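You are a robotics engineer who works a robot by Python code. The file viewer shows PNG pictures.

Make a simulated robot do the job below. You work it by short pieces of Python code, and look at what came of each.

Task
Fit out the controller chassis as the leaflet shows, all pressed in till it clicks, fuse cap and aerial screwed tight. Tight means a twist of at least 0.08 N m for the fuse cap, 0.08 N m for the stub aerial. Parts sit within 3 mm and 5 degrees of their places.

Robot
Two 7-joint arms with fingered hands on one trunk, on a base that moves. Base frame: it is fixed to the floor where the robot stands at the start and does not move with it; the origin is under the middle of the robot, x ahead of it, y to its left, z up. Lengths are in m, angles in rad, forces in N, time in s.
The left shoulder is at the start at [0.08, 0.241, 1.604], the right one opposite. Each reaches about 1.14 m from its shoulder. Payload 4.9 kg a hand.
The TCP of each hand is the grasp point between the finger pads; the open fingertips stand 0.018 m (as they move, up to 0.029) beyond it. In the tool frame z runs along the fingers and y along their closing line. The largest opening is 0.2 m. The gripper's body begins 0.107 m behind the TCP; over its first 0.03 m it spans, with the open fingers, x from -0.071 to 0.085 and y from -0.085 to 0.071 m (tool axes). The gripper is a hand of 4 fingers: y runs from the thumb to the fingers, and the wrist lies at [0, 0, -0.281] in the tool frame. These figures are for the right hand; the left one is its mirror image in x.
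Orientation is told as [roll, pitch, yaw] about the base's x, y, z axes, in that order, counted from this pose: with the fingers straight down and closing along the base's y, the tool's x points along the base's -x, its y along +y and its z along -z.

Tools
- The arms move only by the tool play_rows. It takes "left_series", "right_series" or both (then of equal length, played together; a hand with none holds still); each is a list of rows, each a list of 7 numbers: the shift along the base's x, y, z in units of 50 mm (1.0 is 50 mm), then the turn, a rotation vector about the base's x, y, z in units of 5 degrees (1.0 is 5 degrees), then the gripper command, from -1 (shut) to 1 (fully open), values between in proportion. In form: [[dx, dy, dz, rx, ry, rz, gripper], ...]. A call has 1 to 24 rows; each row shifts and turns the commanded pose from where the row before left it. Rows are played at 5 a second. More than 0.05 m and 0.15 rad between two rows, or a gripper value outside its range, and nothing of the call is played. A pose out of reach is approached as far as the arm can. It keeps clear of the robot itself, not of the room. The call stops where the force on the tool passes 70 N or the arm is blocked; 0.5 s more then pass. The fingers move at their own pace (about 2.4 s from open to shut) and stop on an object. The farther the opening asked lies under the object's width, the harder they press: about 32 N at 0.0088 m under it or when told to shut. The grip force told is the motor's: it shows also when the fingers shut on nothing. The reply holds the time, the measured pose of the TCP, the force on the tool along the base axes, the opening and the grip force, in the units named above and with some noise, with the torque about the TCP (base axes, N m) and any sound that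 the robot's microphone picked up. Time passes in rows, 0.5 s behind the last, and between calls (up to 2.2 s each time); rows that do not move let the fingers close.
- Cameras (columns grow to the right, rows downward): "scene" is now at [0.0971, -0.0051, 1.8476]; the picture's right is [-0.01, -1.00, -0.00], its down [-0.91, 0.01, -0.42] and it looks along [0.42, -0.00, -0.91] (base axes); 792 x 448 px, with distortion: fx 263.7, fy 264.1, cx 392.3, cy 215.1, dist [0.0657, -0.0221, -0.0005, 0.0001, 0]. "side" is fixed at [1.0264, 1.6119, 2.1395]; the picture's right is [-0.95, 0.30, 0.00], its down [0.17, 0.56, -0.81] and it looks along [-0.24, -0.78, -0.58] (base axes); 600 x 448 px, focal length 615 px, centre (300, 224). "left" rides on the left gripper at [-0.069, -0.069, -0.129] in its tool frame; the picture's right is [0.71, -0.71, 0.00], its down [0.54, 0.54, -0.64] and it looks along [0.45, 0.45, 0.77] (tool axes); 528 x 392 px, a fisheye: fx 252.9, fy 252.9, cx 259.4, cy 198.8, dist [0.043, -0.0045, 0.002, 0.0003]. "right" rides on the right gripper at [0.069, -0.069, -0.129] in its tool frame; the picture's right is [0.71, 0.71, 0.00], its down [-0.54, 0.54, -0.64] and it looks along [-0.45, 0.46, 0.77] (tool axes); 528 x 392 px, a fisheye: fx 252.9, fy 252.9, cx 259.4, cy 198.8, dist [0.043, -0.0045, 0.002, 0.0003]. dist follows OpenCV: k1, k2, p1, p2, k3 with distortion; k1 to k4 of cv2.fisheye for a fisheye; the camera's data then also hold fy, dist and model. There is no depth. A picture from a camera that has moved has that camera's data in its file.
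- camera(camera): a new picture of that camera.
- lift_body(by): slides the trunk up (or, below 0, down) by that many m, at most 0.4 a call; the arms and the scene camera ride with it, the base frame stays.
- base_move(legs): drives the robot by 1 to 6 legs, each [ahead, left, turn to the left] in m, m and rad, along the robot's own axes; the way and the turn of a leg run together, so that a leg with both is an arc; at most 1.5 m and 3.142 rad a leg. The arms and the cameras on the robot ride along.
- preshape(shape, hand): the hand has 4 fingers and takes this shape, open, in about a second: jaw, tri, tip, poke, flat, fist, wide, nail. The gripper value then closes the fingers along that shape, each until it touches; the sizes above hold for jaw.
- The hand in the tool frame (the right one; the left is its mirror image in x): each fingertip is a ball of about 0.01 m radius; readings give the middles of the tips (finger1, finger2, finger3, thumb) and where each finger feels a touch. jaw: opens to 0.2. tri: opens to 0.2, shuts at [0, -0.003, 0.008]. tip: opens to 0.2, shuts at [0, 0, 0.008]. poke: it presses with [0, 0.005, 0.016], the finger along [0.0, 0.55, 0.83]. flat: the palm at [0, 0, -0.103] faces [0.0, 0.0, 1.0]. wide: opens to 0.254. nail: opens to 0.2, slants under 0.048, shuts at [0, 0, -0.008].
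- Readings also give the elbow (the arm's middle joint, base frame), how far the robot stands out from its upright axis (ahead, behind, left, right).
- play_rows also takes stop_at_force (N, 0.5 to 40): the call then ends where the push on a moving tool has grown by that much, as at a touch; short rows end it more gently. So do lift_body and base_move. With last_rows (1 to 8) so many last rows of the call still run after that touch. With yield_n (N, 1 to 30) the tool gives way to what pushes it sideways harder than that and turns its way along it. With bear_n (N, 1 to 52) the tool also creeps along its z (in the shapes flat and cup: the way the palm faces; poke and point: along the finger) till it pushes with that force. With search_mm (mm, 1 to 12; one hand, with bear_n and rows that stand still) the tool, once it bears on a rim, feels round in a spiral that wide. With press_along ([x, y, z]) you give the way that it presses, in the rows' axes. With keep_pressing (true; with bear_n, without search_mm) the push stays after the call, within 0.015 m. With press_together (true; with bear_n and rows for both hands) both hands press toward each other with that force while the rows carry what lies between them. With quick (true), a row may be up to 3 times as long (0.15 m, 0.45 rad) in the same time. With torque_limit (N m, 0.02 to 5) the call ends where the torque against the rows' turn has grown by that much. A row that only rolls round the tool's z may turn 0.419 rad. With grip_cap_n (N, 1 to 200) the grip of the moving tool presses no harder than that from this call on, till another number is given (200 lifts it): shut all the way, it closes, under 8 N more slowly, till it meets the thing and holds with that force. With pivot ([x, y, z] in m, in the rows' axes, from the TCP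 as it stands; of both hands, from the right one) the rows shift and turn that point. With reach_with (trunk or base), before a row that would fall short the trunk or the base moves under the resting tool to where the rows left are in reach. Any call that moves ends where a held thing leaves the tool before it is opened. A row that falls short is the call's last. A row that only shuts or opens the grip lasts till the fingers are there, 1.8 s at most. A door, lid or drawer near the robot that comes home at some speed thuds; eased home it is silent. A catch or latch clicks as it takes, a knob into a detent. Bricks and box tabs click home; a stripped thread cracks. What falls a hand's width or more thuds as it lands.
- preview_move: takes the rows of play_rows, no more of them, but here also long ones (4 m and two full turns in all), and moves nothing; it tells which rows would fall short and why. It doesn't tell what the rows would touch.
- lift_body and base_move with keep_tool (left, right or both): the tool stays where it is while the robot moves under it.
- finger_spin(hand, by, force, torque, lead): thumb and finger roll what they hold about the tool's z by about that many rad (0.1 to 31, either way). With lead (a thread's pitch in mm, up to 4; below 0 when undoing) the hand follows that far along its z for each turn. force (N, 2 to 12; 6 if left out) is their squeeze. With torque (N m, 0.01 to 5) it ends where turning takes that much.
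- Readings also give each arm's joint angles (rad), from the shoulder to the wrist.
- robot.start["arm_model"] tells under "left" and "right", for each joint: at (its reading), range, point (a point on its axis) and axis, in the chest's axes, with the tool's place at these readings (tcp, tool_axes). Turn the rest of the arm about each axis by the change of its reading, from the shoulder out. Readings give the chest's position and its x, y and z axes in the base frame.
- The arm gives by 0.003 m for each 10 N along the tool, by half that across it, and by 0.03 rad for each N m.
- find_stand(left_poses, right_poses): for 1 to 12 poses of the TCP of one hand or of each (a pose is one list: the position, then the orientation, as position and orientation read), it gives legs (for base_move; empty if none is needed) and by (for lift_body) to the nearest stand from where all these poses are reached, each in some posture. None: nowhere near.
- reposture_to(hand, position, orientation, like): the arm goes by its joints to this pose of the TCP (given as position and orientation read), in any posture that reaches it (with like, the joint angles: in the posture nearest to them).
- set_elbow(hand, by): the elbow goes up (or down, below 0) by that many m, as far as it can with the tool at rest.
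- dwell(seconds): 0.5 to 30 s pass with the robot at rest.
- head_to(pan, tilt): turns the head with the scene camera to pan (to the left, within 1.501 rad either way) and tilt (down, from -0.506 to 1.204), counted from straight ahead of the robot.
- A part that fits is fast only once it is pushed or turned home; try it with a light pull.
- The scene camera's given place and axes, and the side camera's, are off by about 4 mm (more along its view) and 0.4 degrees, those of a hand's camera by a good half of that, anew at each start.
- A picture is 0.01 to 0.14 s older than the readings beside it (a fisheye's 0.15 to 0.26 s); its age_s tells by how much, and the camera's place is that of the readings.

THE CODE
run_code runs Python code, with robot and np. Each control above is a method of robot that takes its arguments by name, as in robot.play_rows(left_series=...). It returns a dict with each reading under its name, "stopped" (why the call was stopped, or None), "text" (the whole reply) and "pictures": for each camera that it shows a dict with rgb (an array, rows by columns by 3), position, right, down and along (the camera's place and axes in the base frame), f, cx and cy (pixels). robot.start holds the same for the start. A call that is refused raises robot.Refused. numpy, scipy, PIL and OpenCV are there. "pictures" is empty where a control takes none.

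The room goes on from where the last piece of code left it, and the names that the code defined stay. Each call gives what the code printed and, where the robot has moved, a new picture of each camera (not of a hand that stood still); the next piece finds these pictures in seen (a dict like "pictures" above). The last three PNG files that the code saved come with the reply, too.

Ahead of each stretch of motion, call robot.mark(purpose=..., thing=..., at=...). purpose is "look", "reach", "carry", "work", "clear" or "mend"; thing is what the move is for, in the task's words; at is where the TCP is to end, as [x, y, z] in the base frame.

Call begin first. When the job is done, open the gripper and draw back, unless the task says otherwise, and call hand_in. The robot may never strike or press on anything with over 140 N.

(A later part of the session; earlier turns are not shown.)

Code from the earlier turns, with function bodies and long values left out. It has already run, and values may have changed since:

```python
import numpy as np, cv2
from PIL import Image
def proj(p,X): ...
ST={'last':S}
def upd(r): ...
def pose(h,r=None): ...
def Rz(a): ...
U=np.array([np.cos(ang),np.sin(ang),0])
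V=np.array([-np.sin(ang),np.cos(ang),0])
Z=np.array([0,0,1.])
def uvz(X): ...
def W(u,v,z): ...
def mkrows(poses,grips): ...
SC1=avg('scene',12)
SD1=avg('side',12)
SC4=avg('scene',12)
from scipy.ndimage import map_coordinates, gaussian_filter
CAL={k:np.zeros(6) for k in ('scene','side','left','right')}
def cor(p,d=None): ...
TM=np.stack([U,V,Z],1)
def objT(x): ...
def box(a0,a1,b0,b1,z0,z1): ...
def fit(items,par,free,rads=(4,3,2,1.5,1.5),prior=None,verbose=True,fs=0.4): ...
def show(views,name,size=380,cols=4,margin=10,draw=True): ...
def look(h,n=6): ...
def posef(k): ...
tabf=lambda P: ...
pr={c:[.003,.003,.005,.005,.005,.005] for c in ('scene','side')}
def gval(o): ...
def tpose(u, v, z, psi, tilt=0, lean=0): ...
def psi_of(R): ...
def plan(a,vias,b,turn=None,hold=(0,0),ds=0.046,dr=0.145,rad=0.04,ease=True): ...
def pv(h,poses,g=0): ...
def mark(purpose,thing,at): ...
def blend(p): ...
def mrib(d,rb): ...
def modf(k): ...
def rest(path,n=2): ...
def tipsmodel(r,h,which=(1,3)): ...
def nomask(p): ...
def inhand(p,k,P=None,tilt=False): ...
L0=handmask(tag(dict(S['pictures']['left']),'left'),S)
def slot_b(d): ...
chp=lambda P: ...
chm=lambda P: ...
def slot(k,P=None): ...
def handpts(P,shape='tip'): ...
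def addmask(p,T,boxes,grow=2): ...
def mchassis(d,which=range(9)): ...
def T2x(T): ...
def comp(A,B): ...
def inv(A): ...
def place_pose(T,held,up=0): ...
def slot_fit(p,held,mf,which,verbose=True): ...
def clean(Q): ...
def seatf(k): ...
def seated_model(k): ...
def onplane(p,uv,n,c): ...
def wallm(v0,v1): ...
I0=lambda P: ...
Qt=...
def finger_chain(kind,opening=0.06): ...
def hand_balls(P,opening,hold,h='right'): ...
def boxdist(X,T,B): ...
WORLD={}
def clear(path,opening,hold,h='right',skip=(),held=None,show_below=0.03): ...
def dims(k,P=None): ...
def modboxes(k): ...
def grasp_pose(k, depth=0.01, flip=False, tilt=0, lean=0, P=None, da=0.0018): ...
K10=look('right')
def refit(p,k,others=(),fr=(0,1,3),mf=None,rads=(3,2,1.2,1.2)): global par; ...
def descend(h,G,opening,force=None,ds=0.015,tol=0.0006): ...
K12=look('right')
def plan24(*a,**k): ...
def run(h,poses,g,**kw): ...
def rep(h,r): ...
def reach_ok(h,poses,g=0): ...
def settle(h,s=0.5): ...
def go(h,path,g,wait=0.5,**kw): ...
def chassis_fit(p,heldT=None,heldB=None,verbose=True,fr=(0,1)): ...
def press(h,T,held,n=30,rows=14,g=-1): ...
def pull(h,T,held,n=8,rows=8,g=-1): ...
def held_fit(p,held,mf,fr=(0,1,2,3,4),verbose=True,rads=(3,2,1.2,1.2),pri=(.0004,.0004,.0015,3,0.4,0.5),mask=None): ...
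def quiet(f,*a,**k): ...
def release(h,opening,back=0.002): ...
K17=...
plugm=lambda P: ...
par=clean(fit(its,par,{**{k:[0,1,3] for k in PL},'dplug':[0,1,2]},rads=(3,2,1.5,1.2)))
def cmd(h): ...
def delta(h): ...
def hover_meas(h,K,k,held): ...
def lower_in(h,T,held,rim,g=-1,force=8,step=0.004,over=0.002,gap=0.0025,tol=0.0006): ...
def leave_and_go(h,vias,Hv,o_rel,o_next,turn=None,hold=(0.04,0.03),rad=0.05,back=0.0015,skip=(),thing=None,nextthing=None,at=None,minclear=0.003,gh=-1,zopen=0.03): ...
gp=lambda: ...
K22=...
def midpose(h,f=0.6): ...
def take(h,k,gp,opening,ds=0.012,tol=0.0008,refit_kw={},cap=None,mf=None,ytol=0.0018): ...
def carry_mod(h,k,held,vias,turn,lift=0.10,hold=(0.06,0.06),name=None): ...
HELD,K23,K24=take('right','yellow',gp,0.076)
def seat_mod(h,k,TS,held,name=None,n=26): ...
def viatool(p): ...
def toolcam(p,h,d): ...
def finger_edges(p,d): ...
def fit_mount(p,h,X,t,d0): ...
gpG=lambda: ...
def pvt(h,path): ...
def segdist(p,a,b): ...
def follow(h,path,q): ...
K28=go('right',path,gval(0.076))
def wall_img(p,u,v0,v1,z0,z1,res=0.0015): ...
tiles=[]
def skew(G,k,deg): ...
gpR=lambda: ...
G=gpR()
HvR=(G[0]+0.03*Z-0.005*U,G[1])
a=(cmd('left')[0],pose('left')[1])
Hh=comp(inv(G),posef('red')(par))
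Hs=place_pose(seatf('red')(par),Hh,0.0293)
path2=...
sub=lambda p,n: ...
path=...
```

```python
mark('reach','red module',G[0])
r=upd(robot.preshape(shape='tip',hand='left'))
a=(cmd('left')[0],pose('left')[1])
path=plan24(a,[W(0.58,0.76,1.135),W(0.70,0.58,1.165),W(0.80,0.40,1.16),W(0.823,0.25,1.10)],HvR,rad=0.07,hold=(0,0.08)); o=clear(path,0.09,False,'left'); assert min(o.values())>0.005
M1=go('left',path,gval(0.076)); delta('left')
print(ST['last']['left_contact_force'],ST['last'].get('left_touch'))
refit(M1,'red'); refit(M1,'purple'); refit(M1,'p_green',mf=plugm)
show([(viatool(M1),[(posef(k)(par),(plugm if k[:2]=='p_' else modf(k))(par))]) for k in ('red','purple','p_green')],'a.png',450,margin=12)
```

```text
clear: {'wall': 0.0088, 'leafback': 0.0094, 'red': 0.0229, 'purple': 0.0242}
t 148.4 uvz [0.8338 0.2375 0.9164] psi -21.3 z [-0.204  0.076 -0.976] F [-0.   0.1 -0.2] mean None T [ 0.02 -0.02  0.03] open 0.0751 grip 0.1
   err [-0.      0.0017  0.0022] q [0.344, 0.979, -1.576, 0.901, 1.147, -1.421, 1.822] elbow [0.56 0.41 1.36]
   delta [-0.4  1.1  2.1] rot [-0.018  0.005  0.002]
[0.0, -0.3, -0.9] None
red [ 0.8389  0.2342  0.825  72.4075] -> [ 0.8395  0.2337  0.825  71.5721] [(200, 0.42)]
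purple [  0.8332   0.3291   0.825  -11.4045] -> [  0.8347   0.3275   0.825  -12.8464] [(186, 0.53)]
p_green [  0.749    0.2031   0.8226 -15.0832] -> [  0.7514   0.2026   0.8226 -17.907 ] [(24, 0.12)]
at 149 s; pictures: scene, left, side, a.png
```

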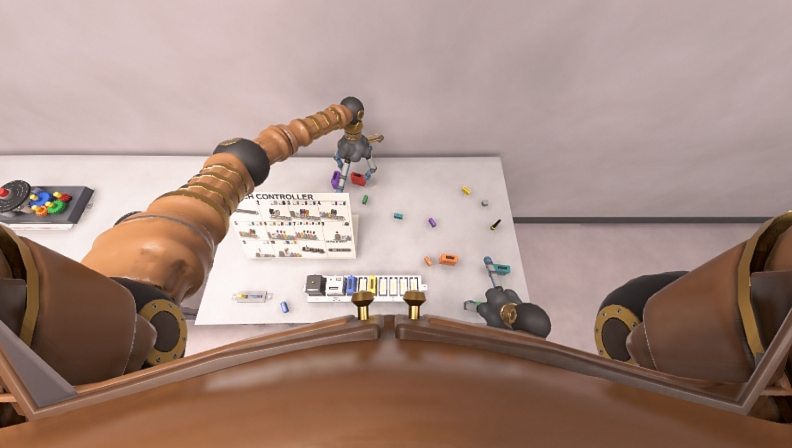

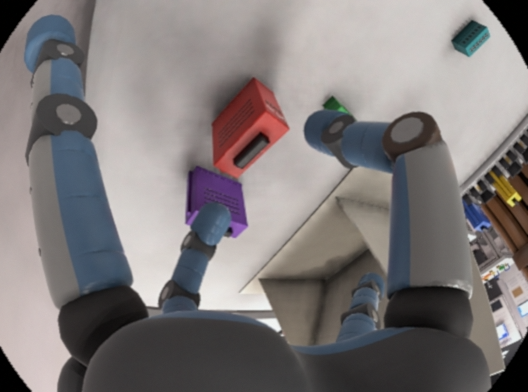

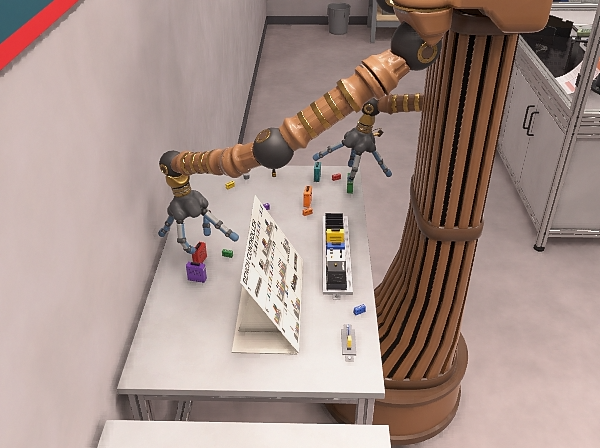

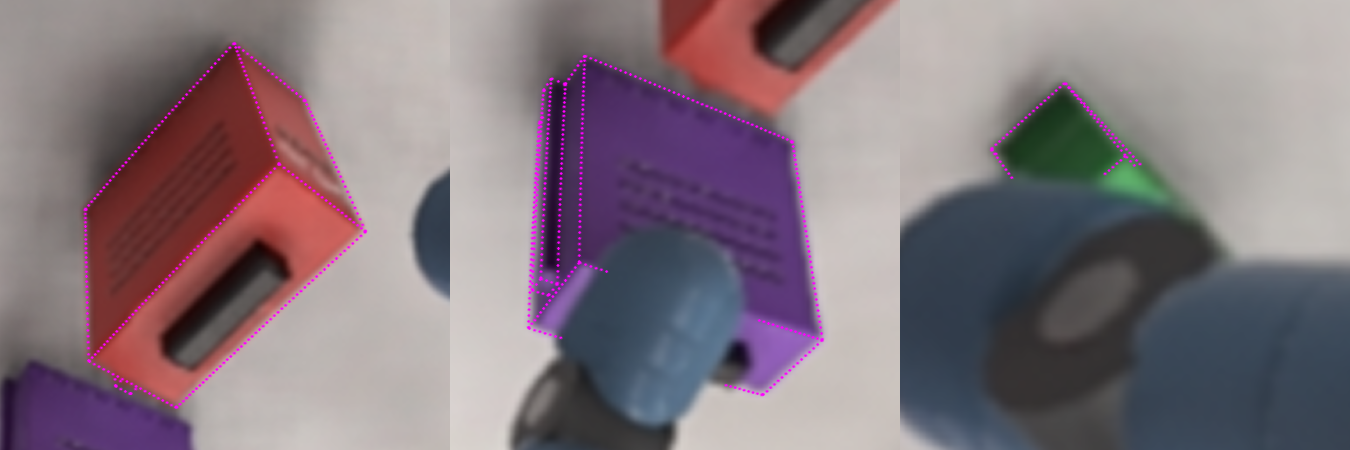

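```python
VM1=viatool(M1); VM1['id']='n_L'; VL0=viatool(L0); VL0['id']='n_L'; par['n_L']=np.zeros(6); pr['n_L']=[.0007,.0007,.001,.002,.002,.002]
oth=(SC1,SC4,SD1)
its=[(p,posef(k),modf(k)) for k in ('red','purple') for p in oth+(VM1,)]+[(viatool(K22),posef('red'),modf('red')),(VM1,posef('p_teal'),plugm),(VL0,chp,chm,0.15),(VL0,posef('purple'),modf('purple')),(VM1,lambda P:objT(Qt['table']),lambda P:tabf(Qt),0.3)]
Q=fit(its,par,{'red':[0,1,3],'purple':[0,1,3],'n_L':range(6)},rads=(2.5,1.5,1.2),prior=pr); print(Q['n_L'])
for K,k in ((M1,'red'),(M1,'purple'),(K28,'green'),(K22,'yellow'),(K17,'blue')):
    q=fit([(viatool(K),lambda P:objT(P['h']),modf(k))],dict(par,h=T2x(posef(k)(par))),{'h':[0,1,2,3]},rads=(2,1.2,1.0),verbose=False); print(k,q['h'],q['_res'])
```

```text
res [(28, 0.21), (27, 0.25), (63, 0.29), (199, 0.39), (22, 0.21), (32, 0.12), (48, 0.15), (180, 0.61), (13, 0.13), (75, 0.16), (1294, 0.47), (68, 0.17), (76, 0.83)]
red [ 0.8389  0.2332  0.825  71.2042] sd [0.0001 0.0002 0.1735]
purple [  0.8336   0.3288   0.825  -12.4821] sd [0.0002 0.0002 0.3579]
[ 0.0008  0.0005 -0.0008 -0.0016  0.0005 -0.0024]
red [ 0.8389  0.2346  0.8206 71.0914  0.      0.    ] [(200, 0.31)]
purple [  0.8336   0.3302   0.8197 -12.1794   0.       0.    ] [(174, 0.31)]
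green [  0.3109  -0.2312   0.8211 -92.937    0.       0.    ] [(242, 0.16)]
yellow [   0.7917   -0.0521    0.8225 -134.5135    0.        0.    ] [(239, 0.22)]
blue [  0.5644  -0.1108   0.8239 113.1225   0.       0.    ] [(157, 0.19)]
at 149 s; pictures: none, as the robot has not moved
```

```python
CAL['left']=CAL['left']+0.6*Q['n_L']; par['left']=CAL['left'].copy(); par['n_L']=np.zeros(6); par['red']=Q['red']; par['purple']=Q['purple']
def take(h,k,gp,opening,ds=0.012,tol=0.0008,refit_kw={},cap=None,mf=None,ytol=0.0018,force=None):
    G=gp(); r=run(h,rest(plan(midpose(h),[],G,ds=ds),3),gval(opening),**({'stop_at_force':force} if force else {}))
    assert not r['stopped']
    K=look(h); refit(K,k,mf=mf,**refit_kw); G=gp(); a=pose(h); e=a[1].T@(G[0]-a[0]); print('   to go (tool)',e,'dpsi %.1f'%((psi_of(G[1])-psi_of(a[1])+180)%360-180)); delta(h)
    assert np.linalg.norm(e)<0.005
    kw={'grip_cap_n':cap} if cap else {}
    if abs(e[0])>tol or abs(e[1])>ytol or abs(e[2])>0.0015:
        b=(a[0]+a[1]@e*0.7,a[1]); r=run(h,[a,b,b,b,b],[gval(opening)]*2+[-1,-1],**kw)
    else: r=run(h,[a,a,a],-1,**kw)
    K2=look(h); refit(K2,k,mf=mf,**refit_kw); held=comp(inv(K2['tool']),posef(k)(par)); print('   after closing, off (tool)',a[1].T@(gp()[0]-pose(h)[0]))
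    return held,K,K2
gpR=lambda:skew(grasp_pose('red',0.0075,True,13),'red',-2.5)
clear([gpR()],0.076,False,'left',skip=['red'])
HELD,M2,M3=take('left','red',gpR,0.076,force=5)
show([(nomask(viatool(M3)),[(posef('red')(par),modf('red')(par)),(pose('left'),tipsmodel(ST['last'],'left'))])],'a.png',500,margin=12)
```

```text
clear: {'wall': 0.0034, 'purple': 0.016, 'leafback': 0.0195, 'table': 0.0294}
t 151.1 uvz [0.8396 0.2356 0.8816] psi -21.2 z [-0.208  0.085 -0.975] F [ 0.9  0.3 -0.3] mean [0.1 0.2 0.2] T [ 0.02  0.01 -0.05] open 0.0751 grip 0.1
red [ 0.8389  0.2332  0.825  71.2042] -> [ 0.8394  0.2349  0.825  71.7037] [(213, 0.36)]
   to go (tool) [ 0.0002  0.0011 -0.0015] dpsi 0.4
   delta [-0.3  1.2 -0.7] rot [-0.01   0.001  0.003]
t 153.9 uvz [0.8394 0.235  0.8829] psi -21.2 z [-0.208  0.085 -0.975] F [-0.6 -0.  -0.7] mean [0.  0.  0.1] T [-0.   -0.02  0.  ] open 0.0584 grip 31.8
   | left_touch: [-, [-0.0006, 0.0323, 0.0071], -, [-0.0003, -0.0308, 0.0065]]
red [ 0.8394  0.2349  0.825  71.7037] -> [ 0.8383  0.2345  0.825  70.8927] [(179, 0.24)]
   after closing, off (tool) [ 0.0008  0.0009 -0.0001]
at 154 s; pictures: scene, left, side, a.png
```

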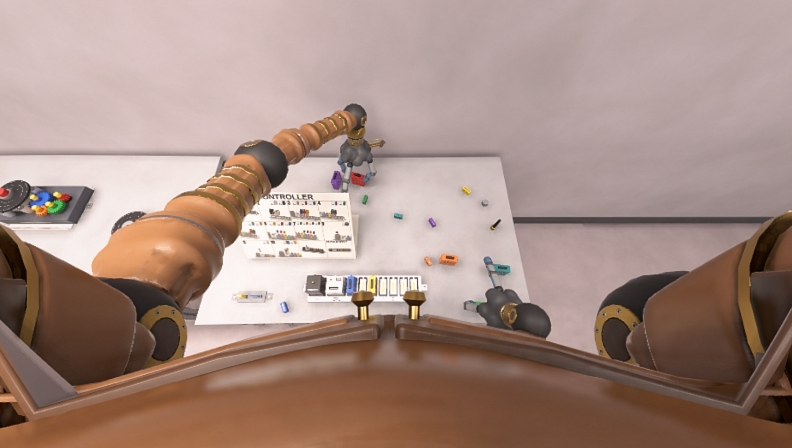

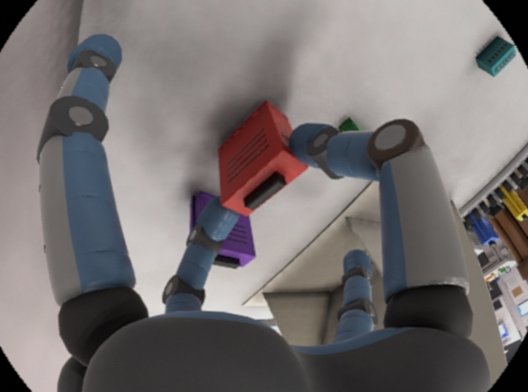

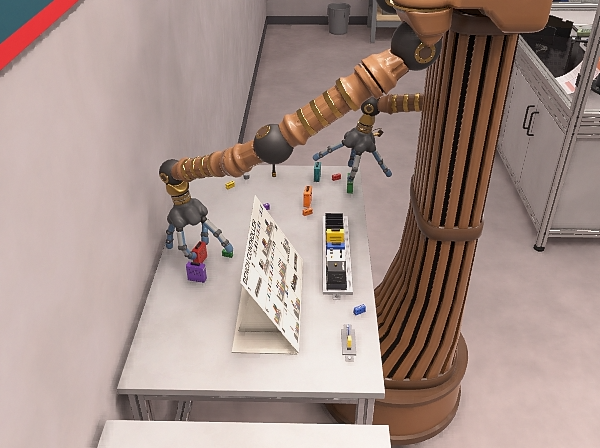

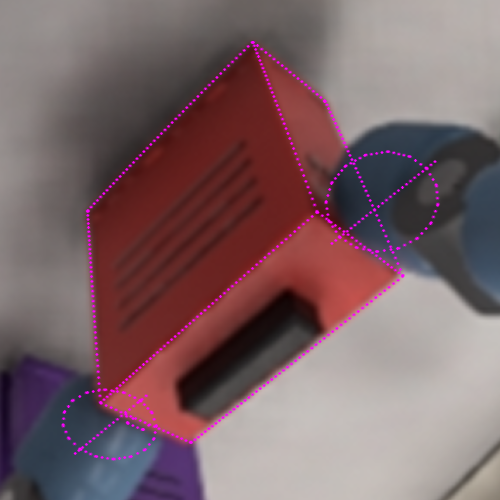

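```python
M4=carry_mod('left','red',HELD,[W(0.81,0.035,0.985),W(0.47,0.02,0.985)],-71)
HELD,TS=hover_meas('left',M4,'red',HELD)
Th=comp(M4['tool'],HELD); q,pm,mf=chassis_fit(M4,Th,modboxes('red'),fr=(0,1,2,3))
show([(pm,[(chp(q),(lambda m:([e for e in m[0] if -0.1<e[0][1]<0.1],m[1]))(mf(q)))])],'a.png',800,margin=0)
```

```text
clear: {'chassis': 0.008, 'yellow': 0.0085, 'blue': 0.0146, 'table': 0.0183, 'purple': 0.023}
t 158.4 uvz [0.3796 0.1928 0.924 ] psi -91.9 z [ 0.008  0.227 -0.974] F [-0.3  0.9 -0.6] mean None T [-0.   -0.02 -0.01] open 0.0581 grip 32.0
   | left_touch: [-, [-0.0001, 0.0321, 0.0076], -, [0.0, -0.0305, 0.0076]]
   err [-0.0009 -0.0007 -0.0014] q [0.52, 1.033, -2.466, 2.15, 0.686, -1.494, 1.984] elbow [0.53 0.49 1.35]
   delta [-0.8 -1.6 -1.7] rot [ 0.001 -0.008  0.003]
held [0.3789 0.1936 0.8641 0.2155 0.0613 0.1095] change [-0.     -0.0001 -0.0005 -1.0304  0.1033  0.    ] [(155, 0.5)]
chassis shift [-0.0004 -0.0018  0.      0.    ] [(1443, 0.41)]
module-slot [-0.0006  0.001   0.0274 -0.7645  0.1646  0.1095]
chassis shift [-0.0004 -0.0018  0.0002  0.0405] [(1445, 0.41)]
at 159 s; pictures: scene, left, side, a.png
```

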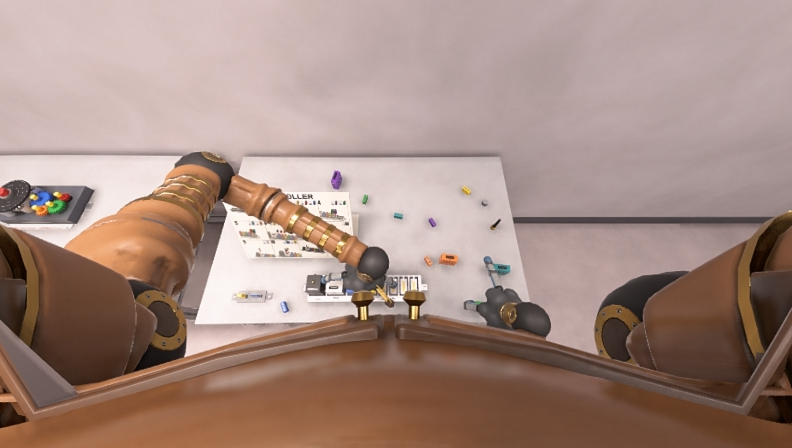

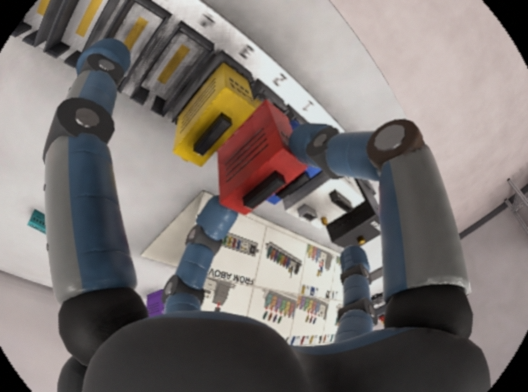

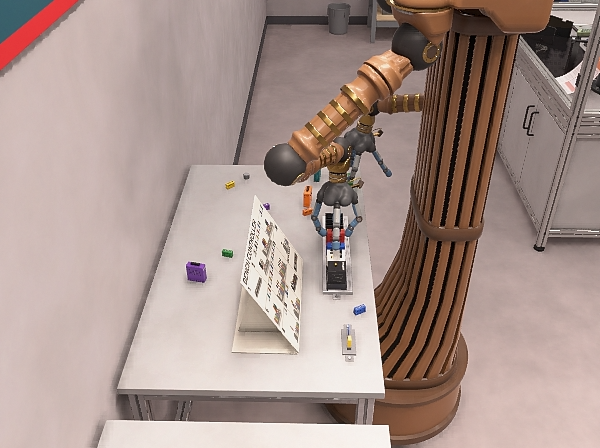

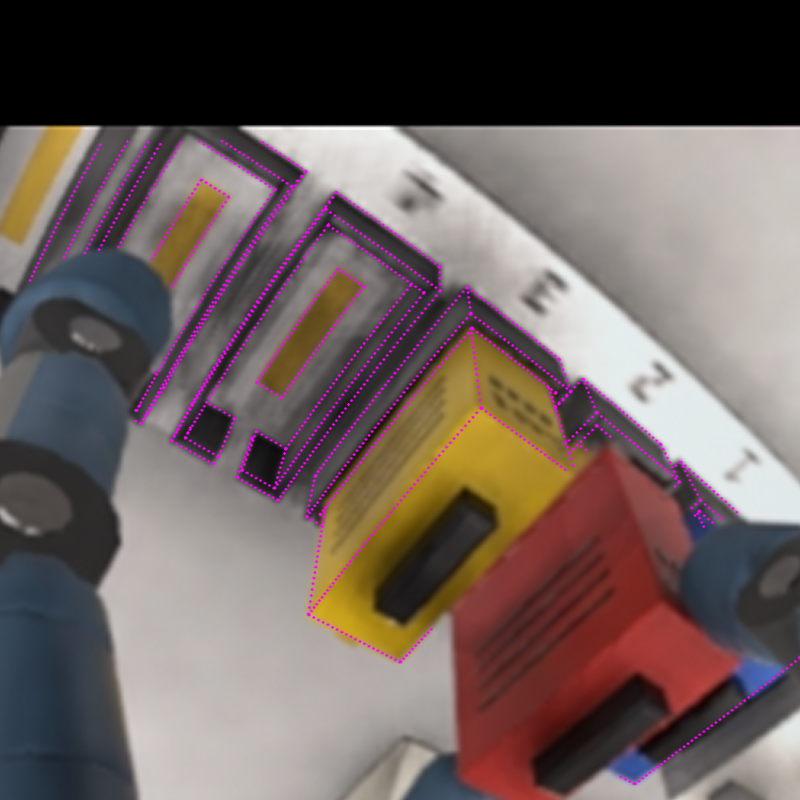

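```python
seat_mod('left','red',TS,HELD)
```

```text
t 160.3 uvz [0.3808 0.1924 0.9207] psi -91.4 z [ 0.013  0.225 -0.974] F [ 0.1 -0.4 -1.1] mean [-0.3  0.  -1.3] T [-0.    0.01 -0.01] open 0.0581 grip 31.9
   | left_touch: [-, [-0.001, 0.0318, 0.0072], -, [0.0001, -0.0298, 0.0084]]
   over rim [ 0.0006  0.0007  0.0237 -0.2111  0.1586 -0.2254]
   delta [ 0.  -0.5 -0.7] rot [ 0.001 -0.002  0.004]
t 162.6 uvz [0.381  0.1938 0.9029] psi -91.5 z [ 0.013  0.226 -0.974] F [-1.   0.3 -1.2] mean None T [ 0.01  0.03 -0.04] open 0.0581 grip 32.2
   | left_touch: [-, [-0.0013, 0.032, 0.0072], -, [0.0001, -0.0297, 0.0072]]
   | stopped in row 8 (left hand): the force on the tool changed by as much as was asked; the commanded pose now lies on the row's line, as far along as the tool got
   part-seat [ 0.0008  0.0021  0.0059 -0.3259  0.2159 -0.2264]
t 165.3 uvz [0.3811 0.1925 0.893 ] psi -91.9 z [ 0.011  0.226 -0.974] F [ 1.   3.8 26.2] mean [ 0.1  3.9 18.9] T [ 0.1   0.21 -0.23] open 0.0594 grip 32.2
   | left_touch: [-, [0.0018, 0.0318, 0.0069], -, [0.0, -0.0291, 0.0075]]
   | heard: snap
   part-seat [ 0.0007  0.0009 -0.004  -0.7328  0.2199 -0.0032]
t 167.2 uvz [0.3806 0.1924 0.8966] psi -91.5 z [ 0.014  0.223 -0.975] F [-0.3  1.6 -6.7] mean [-0.1  2.  -3.9] T [ 0.03 -0.02 -0.12] open 0.0581 grip 32.2
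   | left_touch: [-, [-0.0001, 0.031, 0.007], -, [-0.0003, -0.0297, 0.0065]]
   part-seat [ 0.0005  0.0005 -0.0004 -0.3383  0.0431 -0.2793]
holds True
at 167 s; pictures: scene, left, side
```

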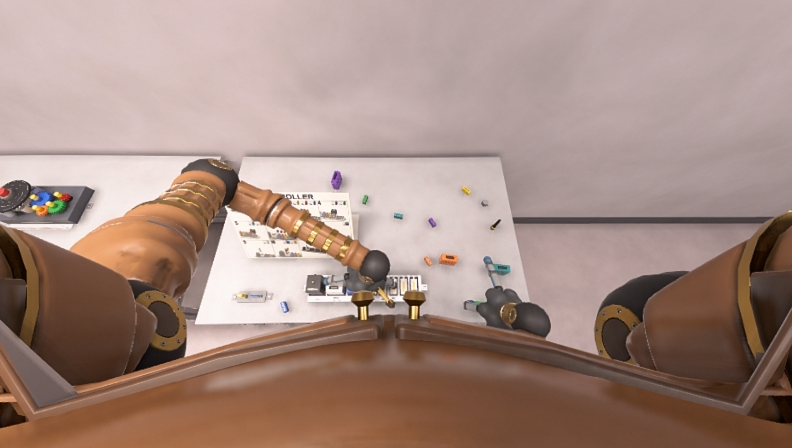

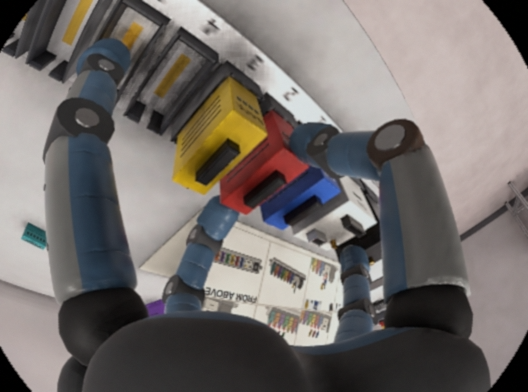

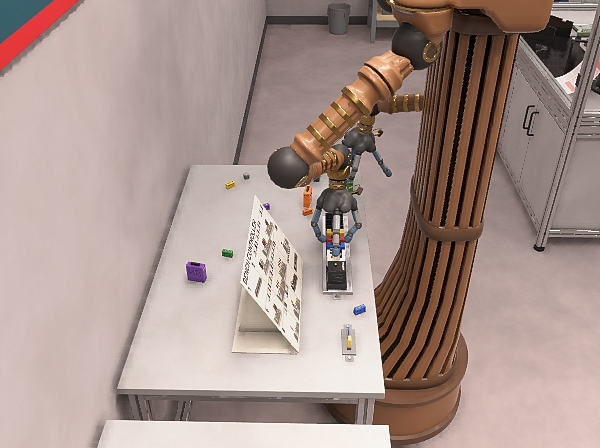

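```python
M5=look('left')
gpP=lambda:grasp_pose('purple',0.0075,False,16.5); G=gpP(); o1=clear([G],0.076,False,'left',skip=['purple']); o2=clear([G],0.06,True,'left',skip=['purple'])
assert min(o1.values())>0.004 and min(o2.values())>0.002
Hv=(G[0]+0.028*Z,G[1]); a=pose('left')
M6=leave_and_go('left',[a[0]+0.085*Z,W(0.48,0.03,0.99),W(0.80,0.04,0.99),Hv[0]+0.06*Z],Hv,0.074,0.076,turn=169,hold=(0.04,0.2),rad=0.08,thing='red module',nextthing='purple module',at=G[0],skip=['red'])
refit(M6,'purple')
show([(viatool(M6),[(posef('purple')(par),modf('purple')(par))])],'a.png',400,margin=12)
```

```text
clear: {'table': 0.0205}
clear: {'table': 0.0109}
clear: {'chassis': 0.0094, 'purple': 0.0167, 'yellow': 0.0199, 'blue': 0.0214, 'black': 0.0227}
t 168.9 uvz [0.3805 0.1922 0.8976] psi -91.4 z [ 0.014  0.223 -0.975] F [ 0.2 -0.5  0.2] mean None T [ 0.02  0.01 -0.01] open 0.0753 grip 0.2
t 174.8 uvz [0.8345 0.3302 0.9126] psi 77.4 z [ 0.062  0.277 -0.959] F [ 0.1 -0.7  0.1] mean None T [0.04 0.07 0.03] open 0.077 grip 0.0
   err [0.0009 0.0035 0.0019] q [-0.627, 0.476, 0.798, 1.229, -0.606, -1.477, 2.81] elbow [0.4  0.22 1.22]
purple [  0.8336   0.3288   0.825  -12.4821] -> [  0.835    0.3292   0.825  -12.4201] [(170, 0.36)]
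at 175 s; pictures: scene, left, side, a.png
```

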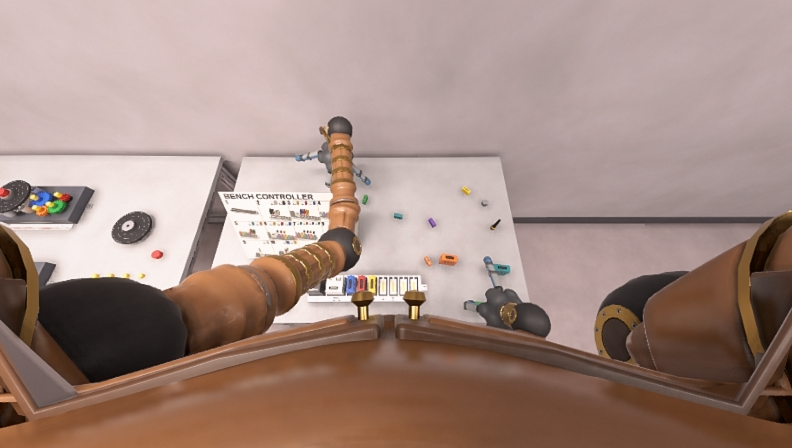

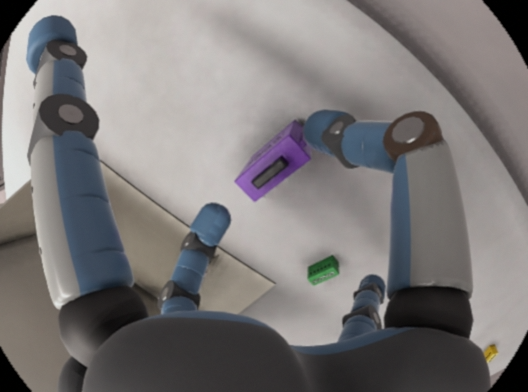

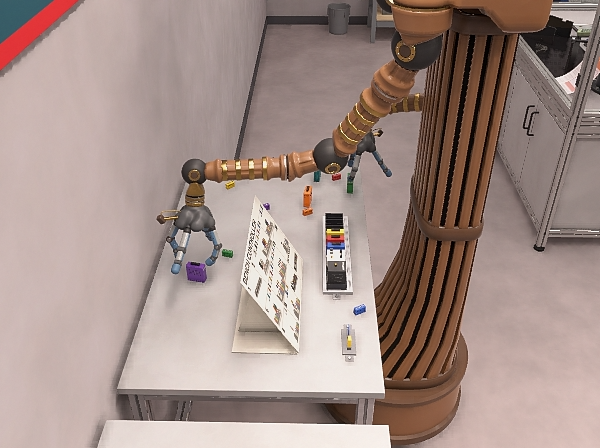

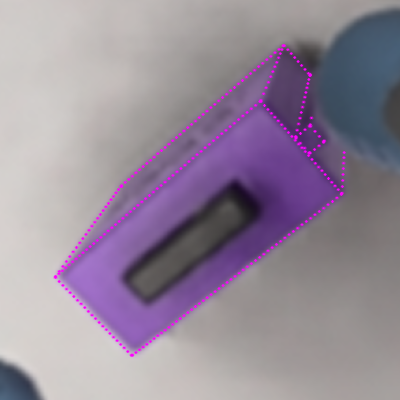

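```python
G=gpP(); Hh=comp(inv(G),posef('purple')(par)); Hs=place_pose(seatf('purple')(par),Hh,0.0293); a=(cmd('left')[0],pose('left')[1])
WORLD['rhand']=((pose('right')[0],TM),[box(-0.17,0.17,-0.11,0.11,-0.03,0.34)])
for hold in ((0.12,0.06),(0.22,0.06),(0.3,0.06)):
    p2=plan24(G,[G[0]+0.10*Z,W(0.80,0.08,0.99),W(0.50,0.04,0.99),Hs[0]+0.065*Z],Hs,turn=-347,hold=hold,rad=0.07,dr=0.33)
    o=clear(p2,0.06,True,'left',skip=['purple'],held=(Hh,modboxes('purple')[0]),show_below=0.04); print(len(p2),np.abs(np.array(mkrows(p2,0))[:,3:6]).max()*5, pvt('left',[a]+p2[1:]))
```

```text
clear: {'chassis': 0.008, 'table': 0.0109, 'p_green': 0.0371}
25 18.956244382202815 every row is in reach
clear: {'chassis': 0.008, 'table': 0.0109, 'p_green': 0.0371}
25 20.792990990166725 every row is in reach
clear: {'chassis': 0.008, 'table': 0.0109, 'p_green': 0.0371}
25 22.285324838987634 left hand would fall short: row 20, 21, 22, 23, 24 (row 20: the arm would meet the robot's body; short by 0.019 m and 0.262 rad; another posture of the arm reaches the la
at 175 s; pictures: scene, side
```

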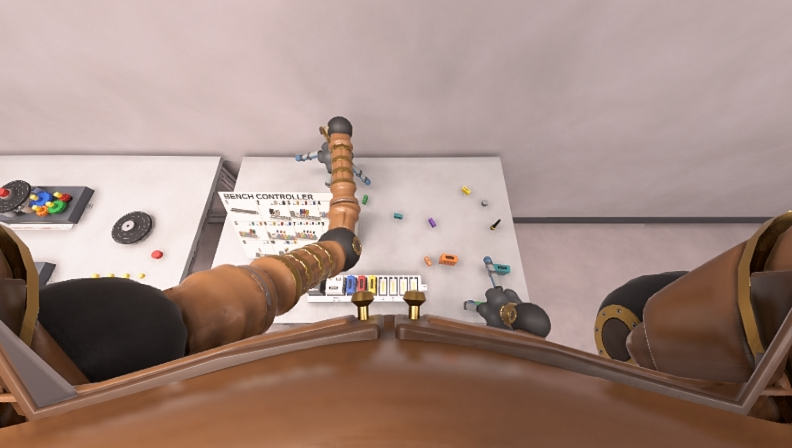

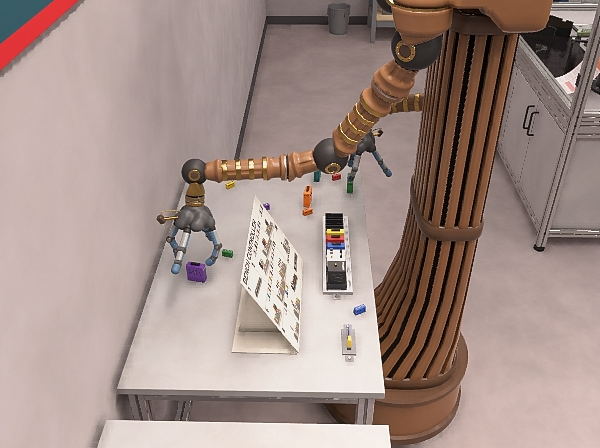

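```python
HELD,M7,M8=take('left','purple',gpP,0.076)
assert 0.055<ST['last']['left_opening']<0.063
a=(cmd('left')[0],pose('left')[1]); Hs=place_pose(seatf('purple')(par),HELD,0.0313)
p2=plan24(a,[a[0]+0.10*Z,W(0.80,0.08,0.99),W(0.50,0.04,0.99),Hs[0]+0.065*Z],Hs,turn=-347,hold=(0.12,0.07),rad=0.07,dr=0.33)
o=clear(p2,0.06,True,'left',skip=['purple'],held=(HELD,modboxes('purple')[0])); assert min(o.values())>0.004
mark('carry','purple module',Hs[0]-0.031*Z)
M9=go('left',p2,-1); delta('left')
HELD,TS=hover_meas('left',M9,'purple',HELD)
```

```text
t 176.9 uvz [0.8361 0.3249 0.8836] psi 77.4 z [ 0.062  0.277 -0.959] F [ 0.1  0.3 -0.2] mean [ 0.1 -0.1 -0.3] T [0.03 0.03 0.01] open 0.077 grip 0.0
purple [  0.835    0.3292   0.825  -12.4201] -> [  0.834    0.3292   0.825  -12.487 ] [(201, 0.33)]
   to go (tool) [-0.0013  0.0011  0.001 ] dpsi 0.1
   delta [-0.1 -0.4  1. ] rot [-0.001  0.002 -0.004]
t 179.2 uvz [0.8356 0.3258 0.8822] psi 77.4 z [ 0.062  0.277 -0.959] F [0.2 1.2 0.1] mean [0.1 0.3 0. ] T [-0.01  0.04  0.01] open 0.0587 grip 32.1
   | left_touch: [-, [0.0004, 0.0301, 0.0063], -, [0.0005, -0.0316, 0.0068]]
purple [  0.834    0.3292   0.825  -12.487 ] -> [  0.8343   0.3278   0.825  -12.2616] [(151, 0.29)]
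   after closing, off (tool) [ 0.0003 -0.0001 -0.0009]
clear: {'chassis': 0.01, 'table': 0.0101}
t 186.8 uvz [0.382  0.0754 0.9246] psi 89.8 z [-0.006  0.284 -0.959] F [-0.1 -0.3 -0.5] mean None T [-0.02  0.03  0.  ] open 0.0587 grip 32.0
   | left_touch: [-, [-0.0001, 0.0308, 0.0066], -, [-0.0003, -0.0308, 0.0066]]
   err [ 0.0005 -0.0022 -0.0008] q [0.335, 0.771, -2.15, 1.943, 0.716, -1.747, -1.244] elbow [0.49 0.4  1.27]
   delta [ 0.6 -2.7 -1.3] rot [0.002 0.007 0.004]
held [ 0.3804  0.0776  0.8667  0.1391 -0.058  -0.1095] change [-0.     -0.0001  0.0002  0.0019  0.0372  0.    ] [(155, 0.2)]
chassis shift [-0.     -0.0003  0.      0.    ] [(1290, 0.42)]
module-slot [ 0.0006 -0.0021  0.0307  0.1914 -0.0207 -0.1095]
at 187 s; pictures: scene, left, side
```

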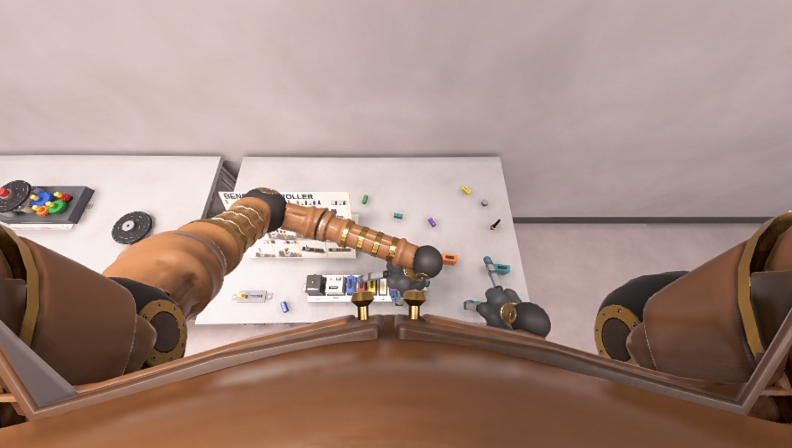

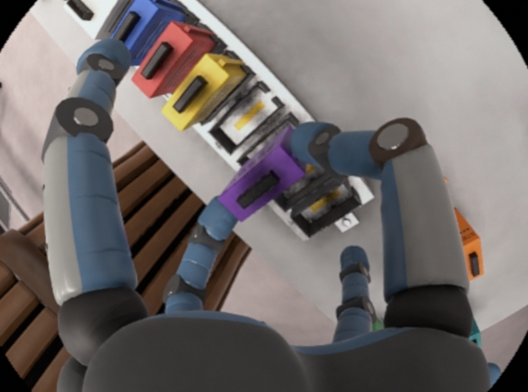

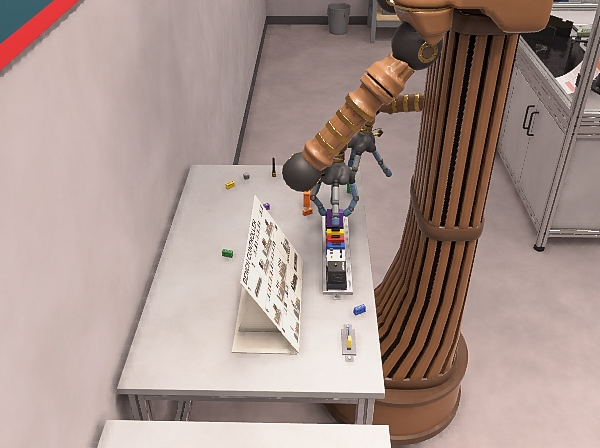

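```python
seat_mod('left','purple',TS,HELD)
```

```text
t 188.1 uvz [0.3823 0.0768 0.919 ] psi 89.8 z [ 0.002  0.285 -0.959] F [ 0.1  0.6 -0.4] mean [ 0.2 -0.1 -1. ] T [ 0.   -0.01 -0.03] open 0.0587 grip 32.2
   | left_touch: [-, [0.0003, 0.0308, 0.0068], -, [-0.0007, -0.0306, 0.0069]]
   over rim [ 0.0009 -0.0011  0.0234  0.2075  0.0942 -0.0553]
   delta [ 1.1 -2.6 -0.6] rot [0.004 0.005 0.002]
t 190.4 uvz [0.381  0.0804 0.9008] psi 89.8 z [ 0.003  0.283 -0.959] F [ 0.4 -0.8  1.1] mean None T [ 0.   -0.04  0.  ] open 0.0589 grip 31.4
   | left_touch: [-, [0.0002, 0.0319, 0.0069], -, [-0.0007, -0.0314, 0.0071]]
   | stopped in row 8 (left hand): the force on the tool changed by as much as was asked; the commanded pose now lies on the row's line, as far along as the tool got
   part-seat [-0.0004  0.0023  0.0052  0.1914 -0.0207 -0.1095]
t 193.0 uvz [0.3805 0.0762 0.8937] psi 90.0 z [ 0.002  0.283 -0.959] F [ 1.  -0.3 24.4] mean [ 0.7 -0.5 18.4] T [ 0.05 -0.07  0.13] open 0.06 grip 32.1
   | left_touch: [-, [-0.0012, 0.0301, 0.0061], -, [0.0, -0.0313, 0.0063]]
   | heard: snap
   part-seat [-0.001  -0.0019 -0.0019  0.4205 -0.0207 -0.1095]
t 194.9 uvz [0.3812 0.0791 0.8956] psi 89.9 z [ 0.001  0.283 -0.959] F [ 0.9 -0.3 -6.9] mean [ 0.2 -0.7 -4.1] T [-0.02  0.02  0.1 ] open 0.0585 grip 32.4
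   | left_touch: [-, [-0.0004, 0.0311, 0.007], -, [-0.0006, -0.031, 0.0062]]
   part-seat [-0.0003  0.001   0.      0.3222 -0.0204 -0.0546]
holds True
at 195 s; pictures: scene, left, side
```

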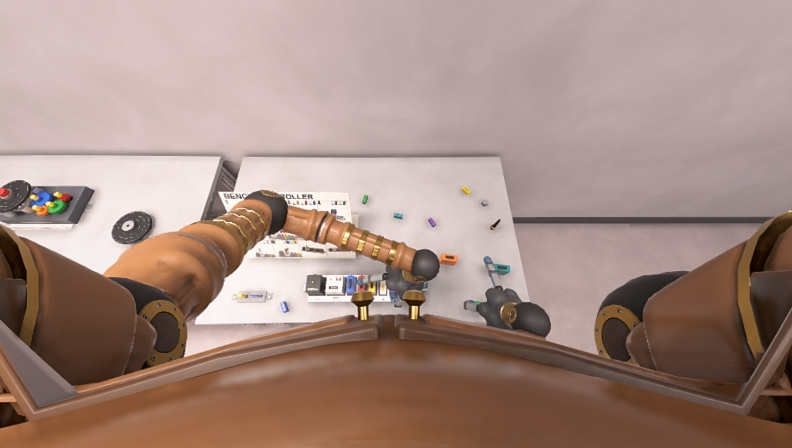

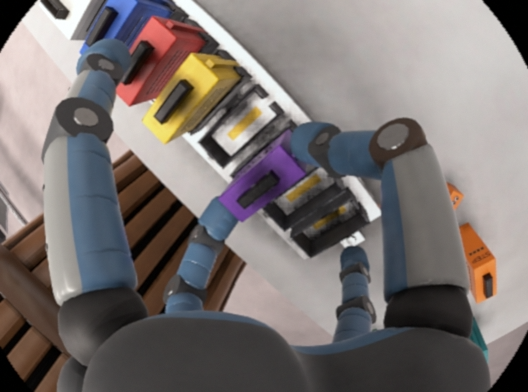

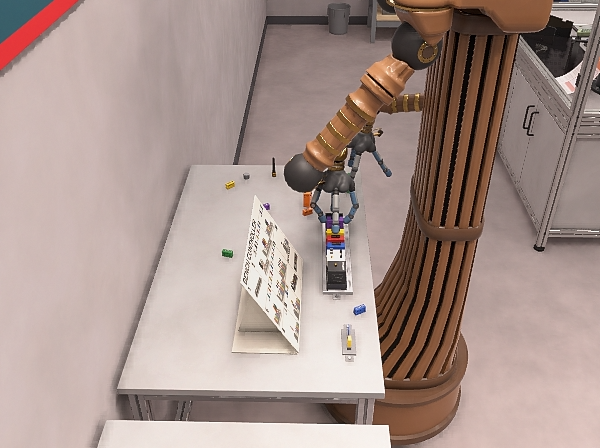

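```python
M10=look('left'); a=pose('left'); REST_L=tpose(0.55,0.82,1.10,-170)
vias=[a[0]+0.09*Z,W(0.47,0.14,1.12),W(0.56,0.40,1.17),W(0.57,0.70,1.155)]
path=plan24(a,vias,REST_L,turn=100,hold=(0.05,0),rad=0.08); clear(path,0.076,False,'left',skip=['purple'],show_below=0.05); print(pvt('left',[(cmd('left')[0],a[1])]+path[1:]))
```

```text
clear: {'chassis': 0.0237, 'table': 0.0332, 'blue': 0.0382, 'red': 0.0394, 'leaflet': 0.045, 'leafback': 0.0469, 'rhand': 0.0489}
every row is in reach
at 195 s; pictures: scene, side
```

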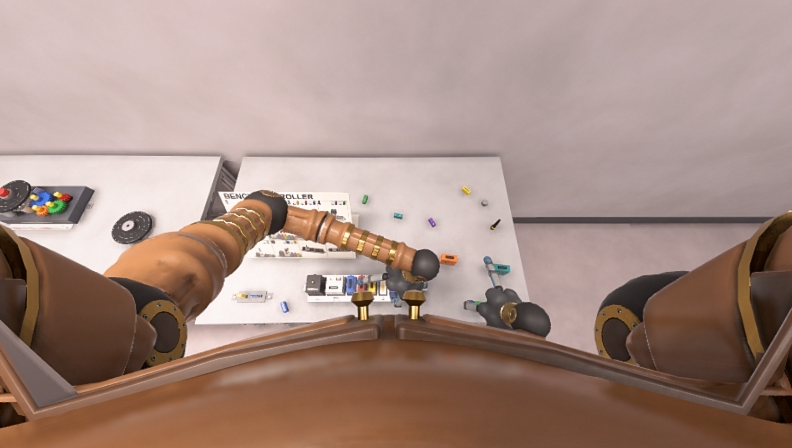

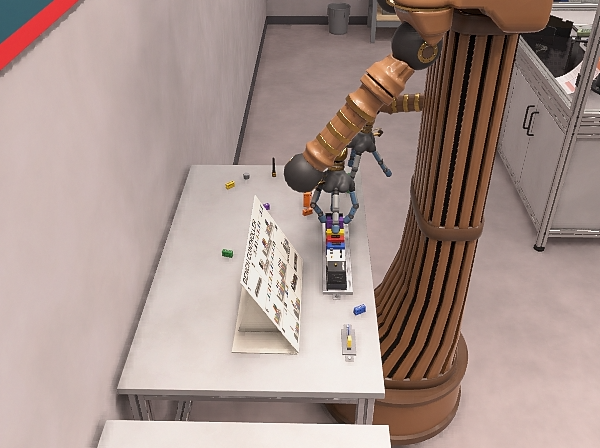

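```python
h='left'; m=pose(h); a=(cmd(h)[0],m[1]); b=(a[0]-0.0015*Z,a[1]); mark('clear','purple module',REST_L[0])
r=run(h,[a,b,b],[-1,gval(0.074)])
path=plan24((cmd(h)[0],pose(h)[1]),vias,REST_L,turn=100,hold=(0.05,0),rad=0.08); r=run(h,path,gval(0.074)); print(r['left_joint angles'],uvz(r['left_elbow']))
assert not r['stopped']
del WORLD['rhand']
K29=look('right'); refit(K29,'green'); mark('reach','green module',gpG()[0])
HELD,K30,K31=take('right','green',gpG,0.076)
assert 0.055<ST['last']['right_opening']<0.063
K32=carry_mod('right','green',HELD,[],93)
HELD,TS=hover_meas('right',K32,'green',HELD)
```

```text
t 196.6 uvz [0.3811 0.0782 0.8948] psi 89.8 z [ 0.002  0.282 -0.959] F [-0.2 -1.  -0.8] mean None T [-0.02 -0.01 -0.03] open 0.0762 grip 0.0
t 201.7 uvz [0.5512 0.8209 1.1024] psi -170.2 z [-0.004 -0.005 -1.   ] F [-0.3  0.4  0. ] mean None T [-0.01 -0.01 -0.01] open 0.0744 grip 0.0
[1.747, 1.344, -1.836, 1.639, 1.321, -1.333, -1.457] [0.1547 0.7591 1.4928]
green [  0.3099  -0.2316   0.825  -93.2402] -> [  0.3097  -0.231    0.825  -93.5783] [(239, 0.45)]
t 203.4 uvz [ 0.3085 -0.2333  0.8854] psi -3.3 z [ 0.215 -0.01  -0.977] F [-0.4  0.5 -0.6] mean [-0.1 -0.1  0.2] T [ 0.   -0.01  0.02] open 0.0768 grip 0.1
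green [  0.3097  -0.231    0.825  -93.5783] -> [  0.3105  -0.2316   0.825  -93.1726] [(262, 0.28)]
   to go (tool) [0.     0.     0.0013] dpsi 0.1
   delta [ 0.8 -0.9  0.5] rot [ 0.    -0.002  0.007]
t 205.3 uvz [ 0.3085 -0.2333  0.8851] psi -3.3 z [ 0.215 -0.01  -0.977] F [ 0.9 -0.7 -0.9] mean [-0.  -0.1  0.3] T [ 0.03  0.02 -0.02] open 0.0585 grip 32.2
   | right_touch: [-, [0.0004, 0.0324, 0.007], -, [0.0, -0.0295, 0.0067]]
green [  0.3105  -0.2316   0.825  -93.1726] -> [  0.3109  -0.2309   0.825  -93.1083] [(206, 0.12)]
   after closing, off (tool) [-0.0003  0.0007  0.001 ]
clear: {'chassis': 0.008, 'purple': 0.0084, 'yellow': 0.0146, 'table': 0.0202}
t 209.7 uvz [0.382  0.1159 0.9317] psi 89.4 z [ 0.001  0.22  -0.975] F [ 0.2  0.9 -2.1] mean None T [0.02 0.02 0.04] open 0.0585 grip 32.0
   | right_touch: [-, [-0.0001, 0.0315, 0.0067], -, [0.0, -0.0289, 0.0078]]
   err [-0.0007  0.0001  0.0035] q [-0.422, -0.435, -0.286, 2.147, 0.052, -1.585, -2.442] elbow [ 0.06 -0.21  1.18]
   delta [-0.5 -0.9  2.8] rot [-0.001  0.002 -0.004]
held [ 0.3793  0.1184  0.869  -0.4161  0.229  -0.0567] change [ 0.      0.0001  0.0003  0.3388 -0.0483  0.    ] [(219, 0.32)]
chassis shift [ 0.0003 -0.0003  0.      0.    ] [(1323, 0.42)]
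module-slot [-0.0009  0.0008  0.0331 -0.0269  0.1807 -0.0567]
at 210 s; pictures: scene, right, left, side
```

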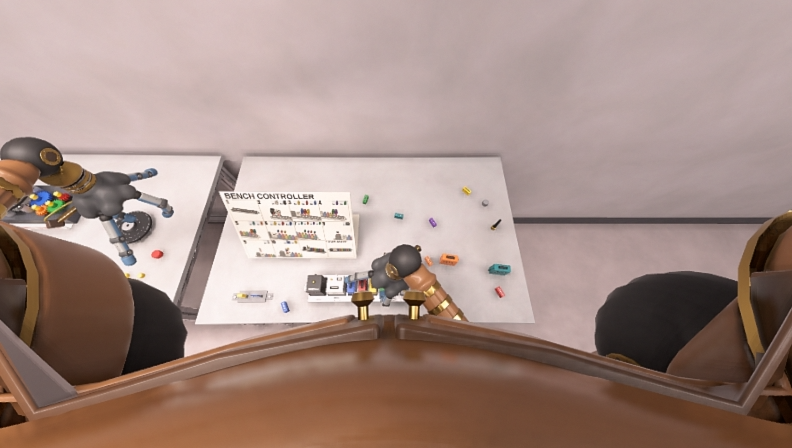

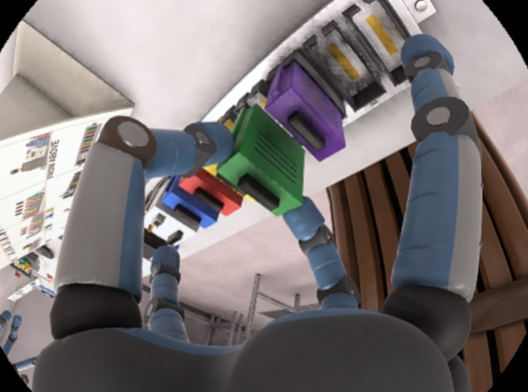

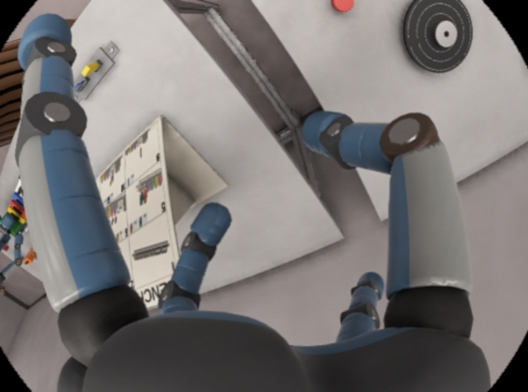

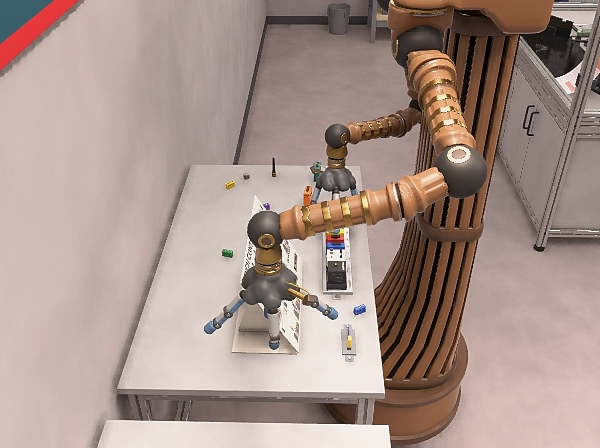

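```python
assert seat_mod('right','green',TS,HELD)
K33=look('right')
gpO=lambda:grasp_pose('orange',0.0068,False,15); G=gpO(); o1=clear([G],0.076,False,skip=['orange']); o2=clear([G],0.06,True,skip=['orange'])
assert min(o1.values())>0.004 and min(o2.values())>0.002
Hv=(G[0]+0.028*Z,G[1]); a=pose('right')
K34=leave_and_go('right',[a[0]+0.075*Z,Hv[0]+0.06*Z],Hv,0.074,0.076,turn=-99,thing='green module',nextthing='orange module',at=G[0],skip=['green'])
refit(K34,'orange')
show([(viatool(K34),[(posef('orange')(par),modf('orange')(par))])],'a.png',400,margin=12)
```

```text
t 211.1 uvz [0.3826 0.1143 0.9189] psi 89.4 z [ 0.001  0.22  -0.975] F [-0.3 -0.7 -1.1] mean [ 0.  -0.5 -1.1] T [0.01 0.03 0.01] open 0.0585 grip 31.7
   | right_touch: [-, [0.0, 0.031, 0.007], -, [-0.0013, -0.0302, 0.0071]]
   over rim [-0.     -0.0007  0.0205 -0.0269  0.238  -0.0572]
   delta [-0.1 -1.1 -2. ] rot [ 0.003 -0.    -0.004]
t 212.8 uvz [0.384  0.115  0.9028] psi 89.5 z [-0.001  0.22  -0.975] F [-1.4 -0.3  6.8] mean None T [0.02 0.06 0.01] open 0.059 grip 32.1
   | right_touch: [-, [-0.0009, 0.0321, 0.007], -, [0.0, -0.0306, 0.0068]]
   part-seat [ 0.0013 -0.      0.0044  0.0554  0.239   0.0546]
t 215.4 uvz [0.3837 0.1152 0.8962] psi 89.6 z [-0.001  0.223 -0.975] F [-3.3 -2.6 24. ] mean [-2.3 -2.2 19.5] T [0.03 0.07 0.11] open 0.0613 grip 32.4
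   | right_touch: [-, [-0.0016, 0.032, 0.0058], -, [-0.0004, -0.0301, 0.0058]]
   | heard: snap
   part-seat [ 0.001   0.0004 -0.0022  0.17    0.4109  0.0529]
t 217.3 uvz [0.3826 0.1146 0.8981] psi 89.4 z [ 0.001  0.218 -0.976] F [ 1.  -1.4 -6.8] mean [-0.  -0.2 -3.8] T [-0.   -0.05  0.01] open 0.0596 grip 31.6
   | right_touch: [-, [-0.0001, 0.0324, 0.0064], -, [-0.0005, -0.0308, 0.0072]]
   part-seat [-0.     -0.0005 -0.0003 -0.0269  0.1234 -0.0562]
holds True
clear: {'table': 0.025, 'p_orange': 0.0283}
clear: {'table': 0.0145}
clear: {'orange': 0.0175, 'chassis': 0.0181, 'purple': 0.0202, 'yellow': 0.0222, 'white': 0.0299}
t 219.0 uvz [0.3822 0.1144 0.8979] psi 89.4 z [ 0.001  0.22  -0.975] F [-1. -0.  0.] mean None T [-0.04 -0.    0.04] open 0.0744 grip 0.0
t 222.6 uvz [ 0.4761 -0.1315  0.9123] psi -8.8 z [ 0.253 -0.043 -0.967] F [-0.9 -0.3 -0.1] mean None T [0.02 0.02 0.03] open 0.0761 grip 0.0
   err [ 0.0001 -0.0001  0.0008] q [0.147, -0.592, -0.159, 2.192, -0.127, -1.349, -1.421] elbow [-0.01 -0.13  1.21]
orange [  0.4784  -0.1296   0.825  -98.7068] -> [  0.4775  -0.1308   0.825  -99.6149] [(235, 0.31)]
at 223 s; pictures: scene, right, side, a.png
```

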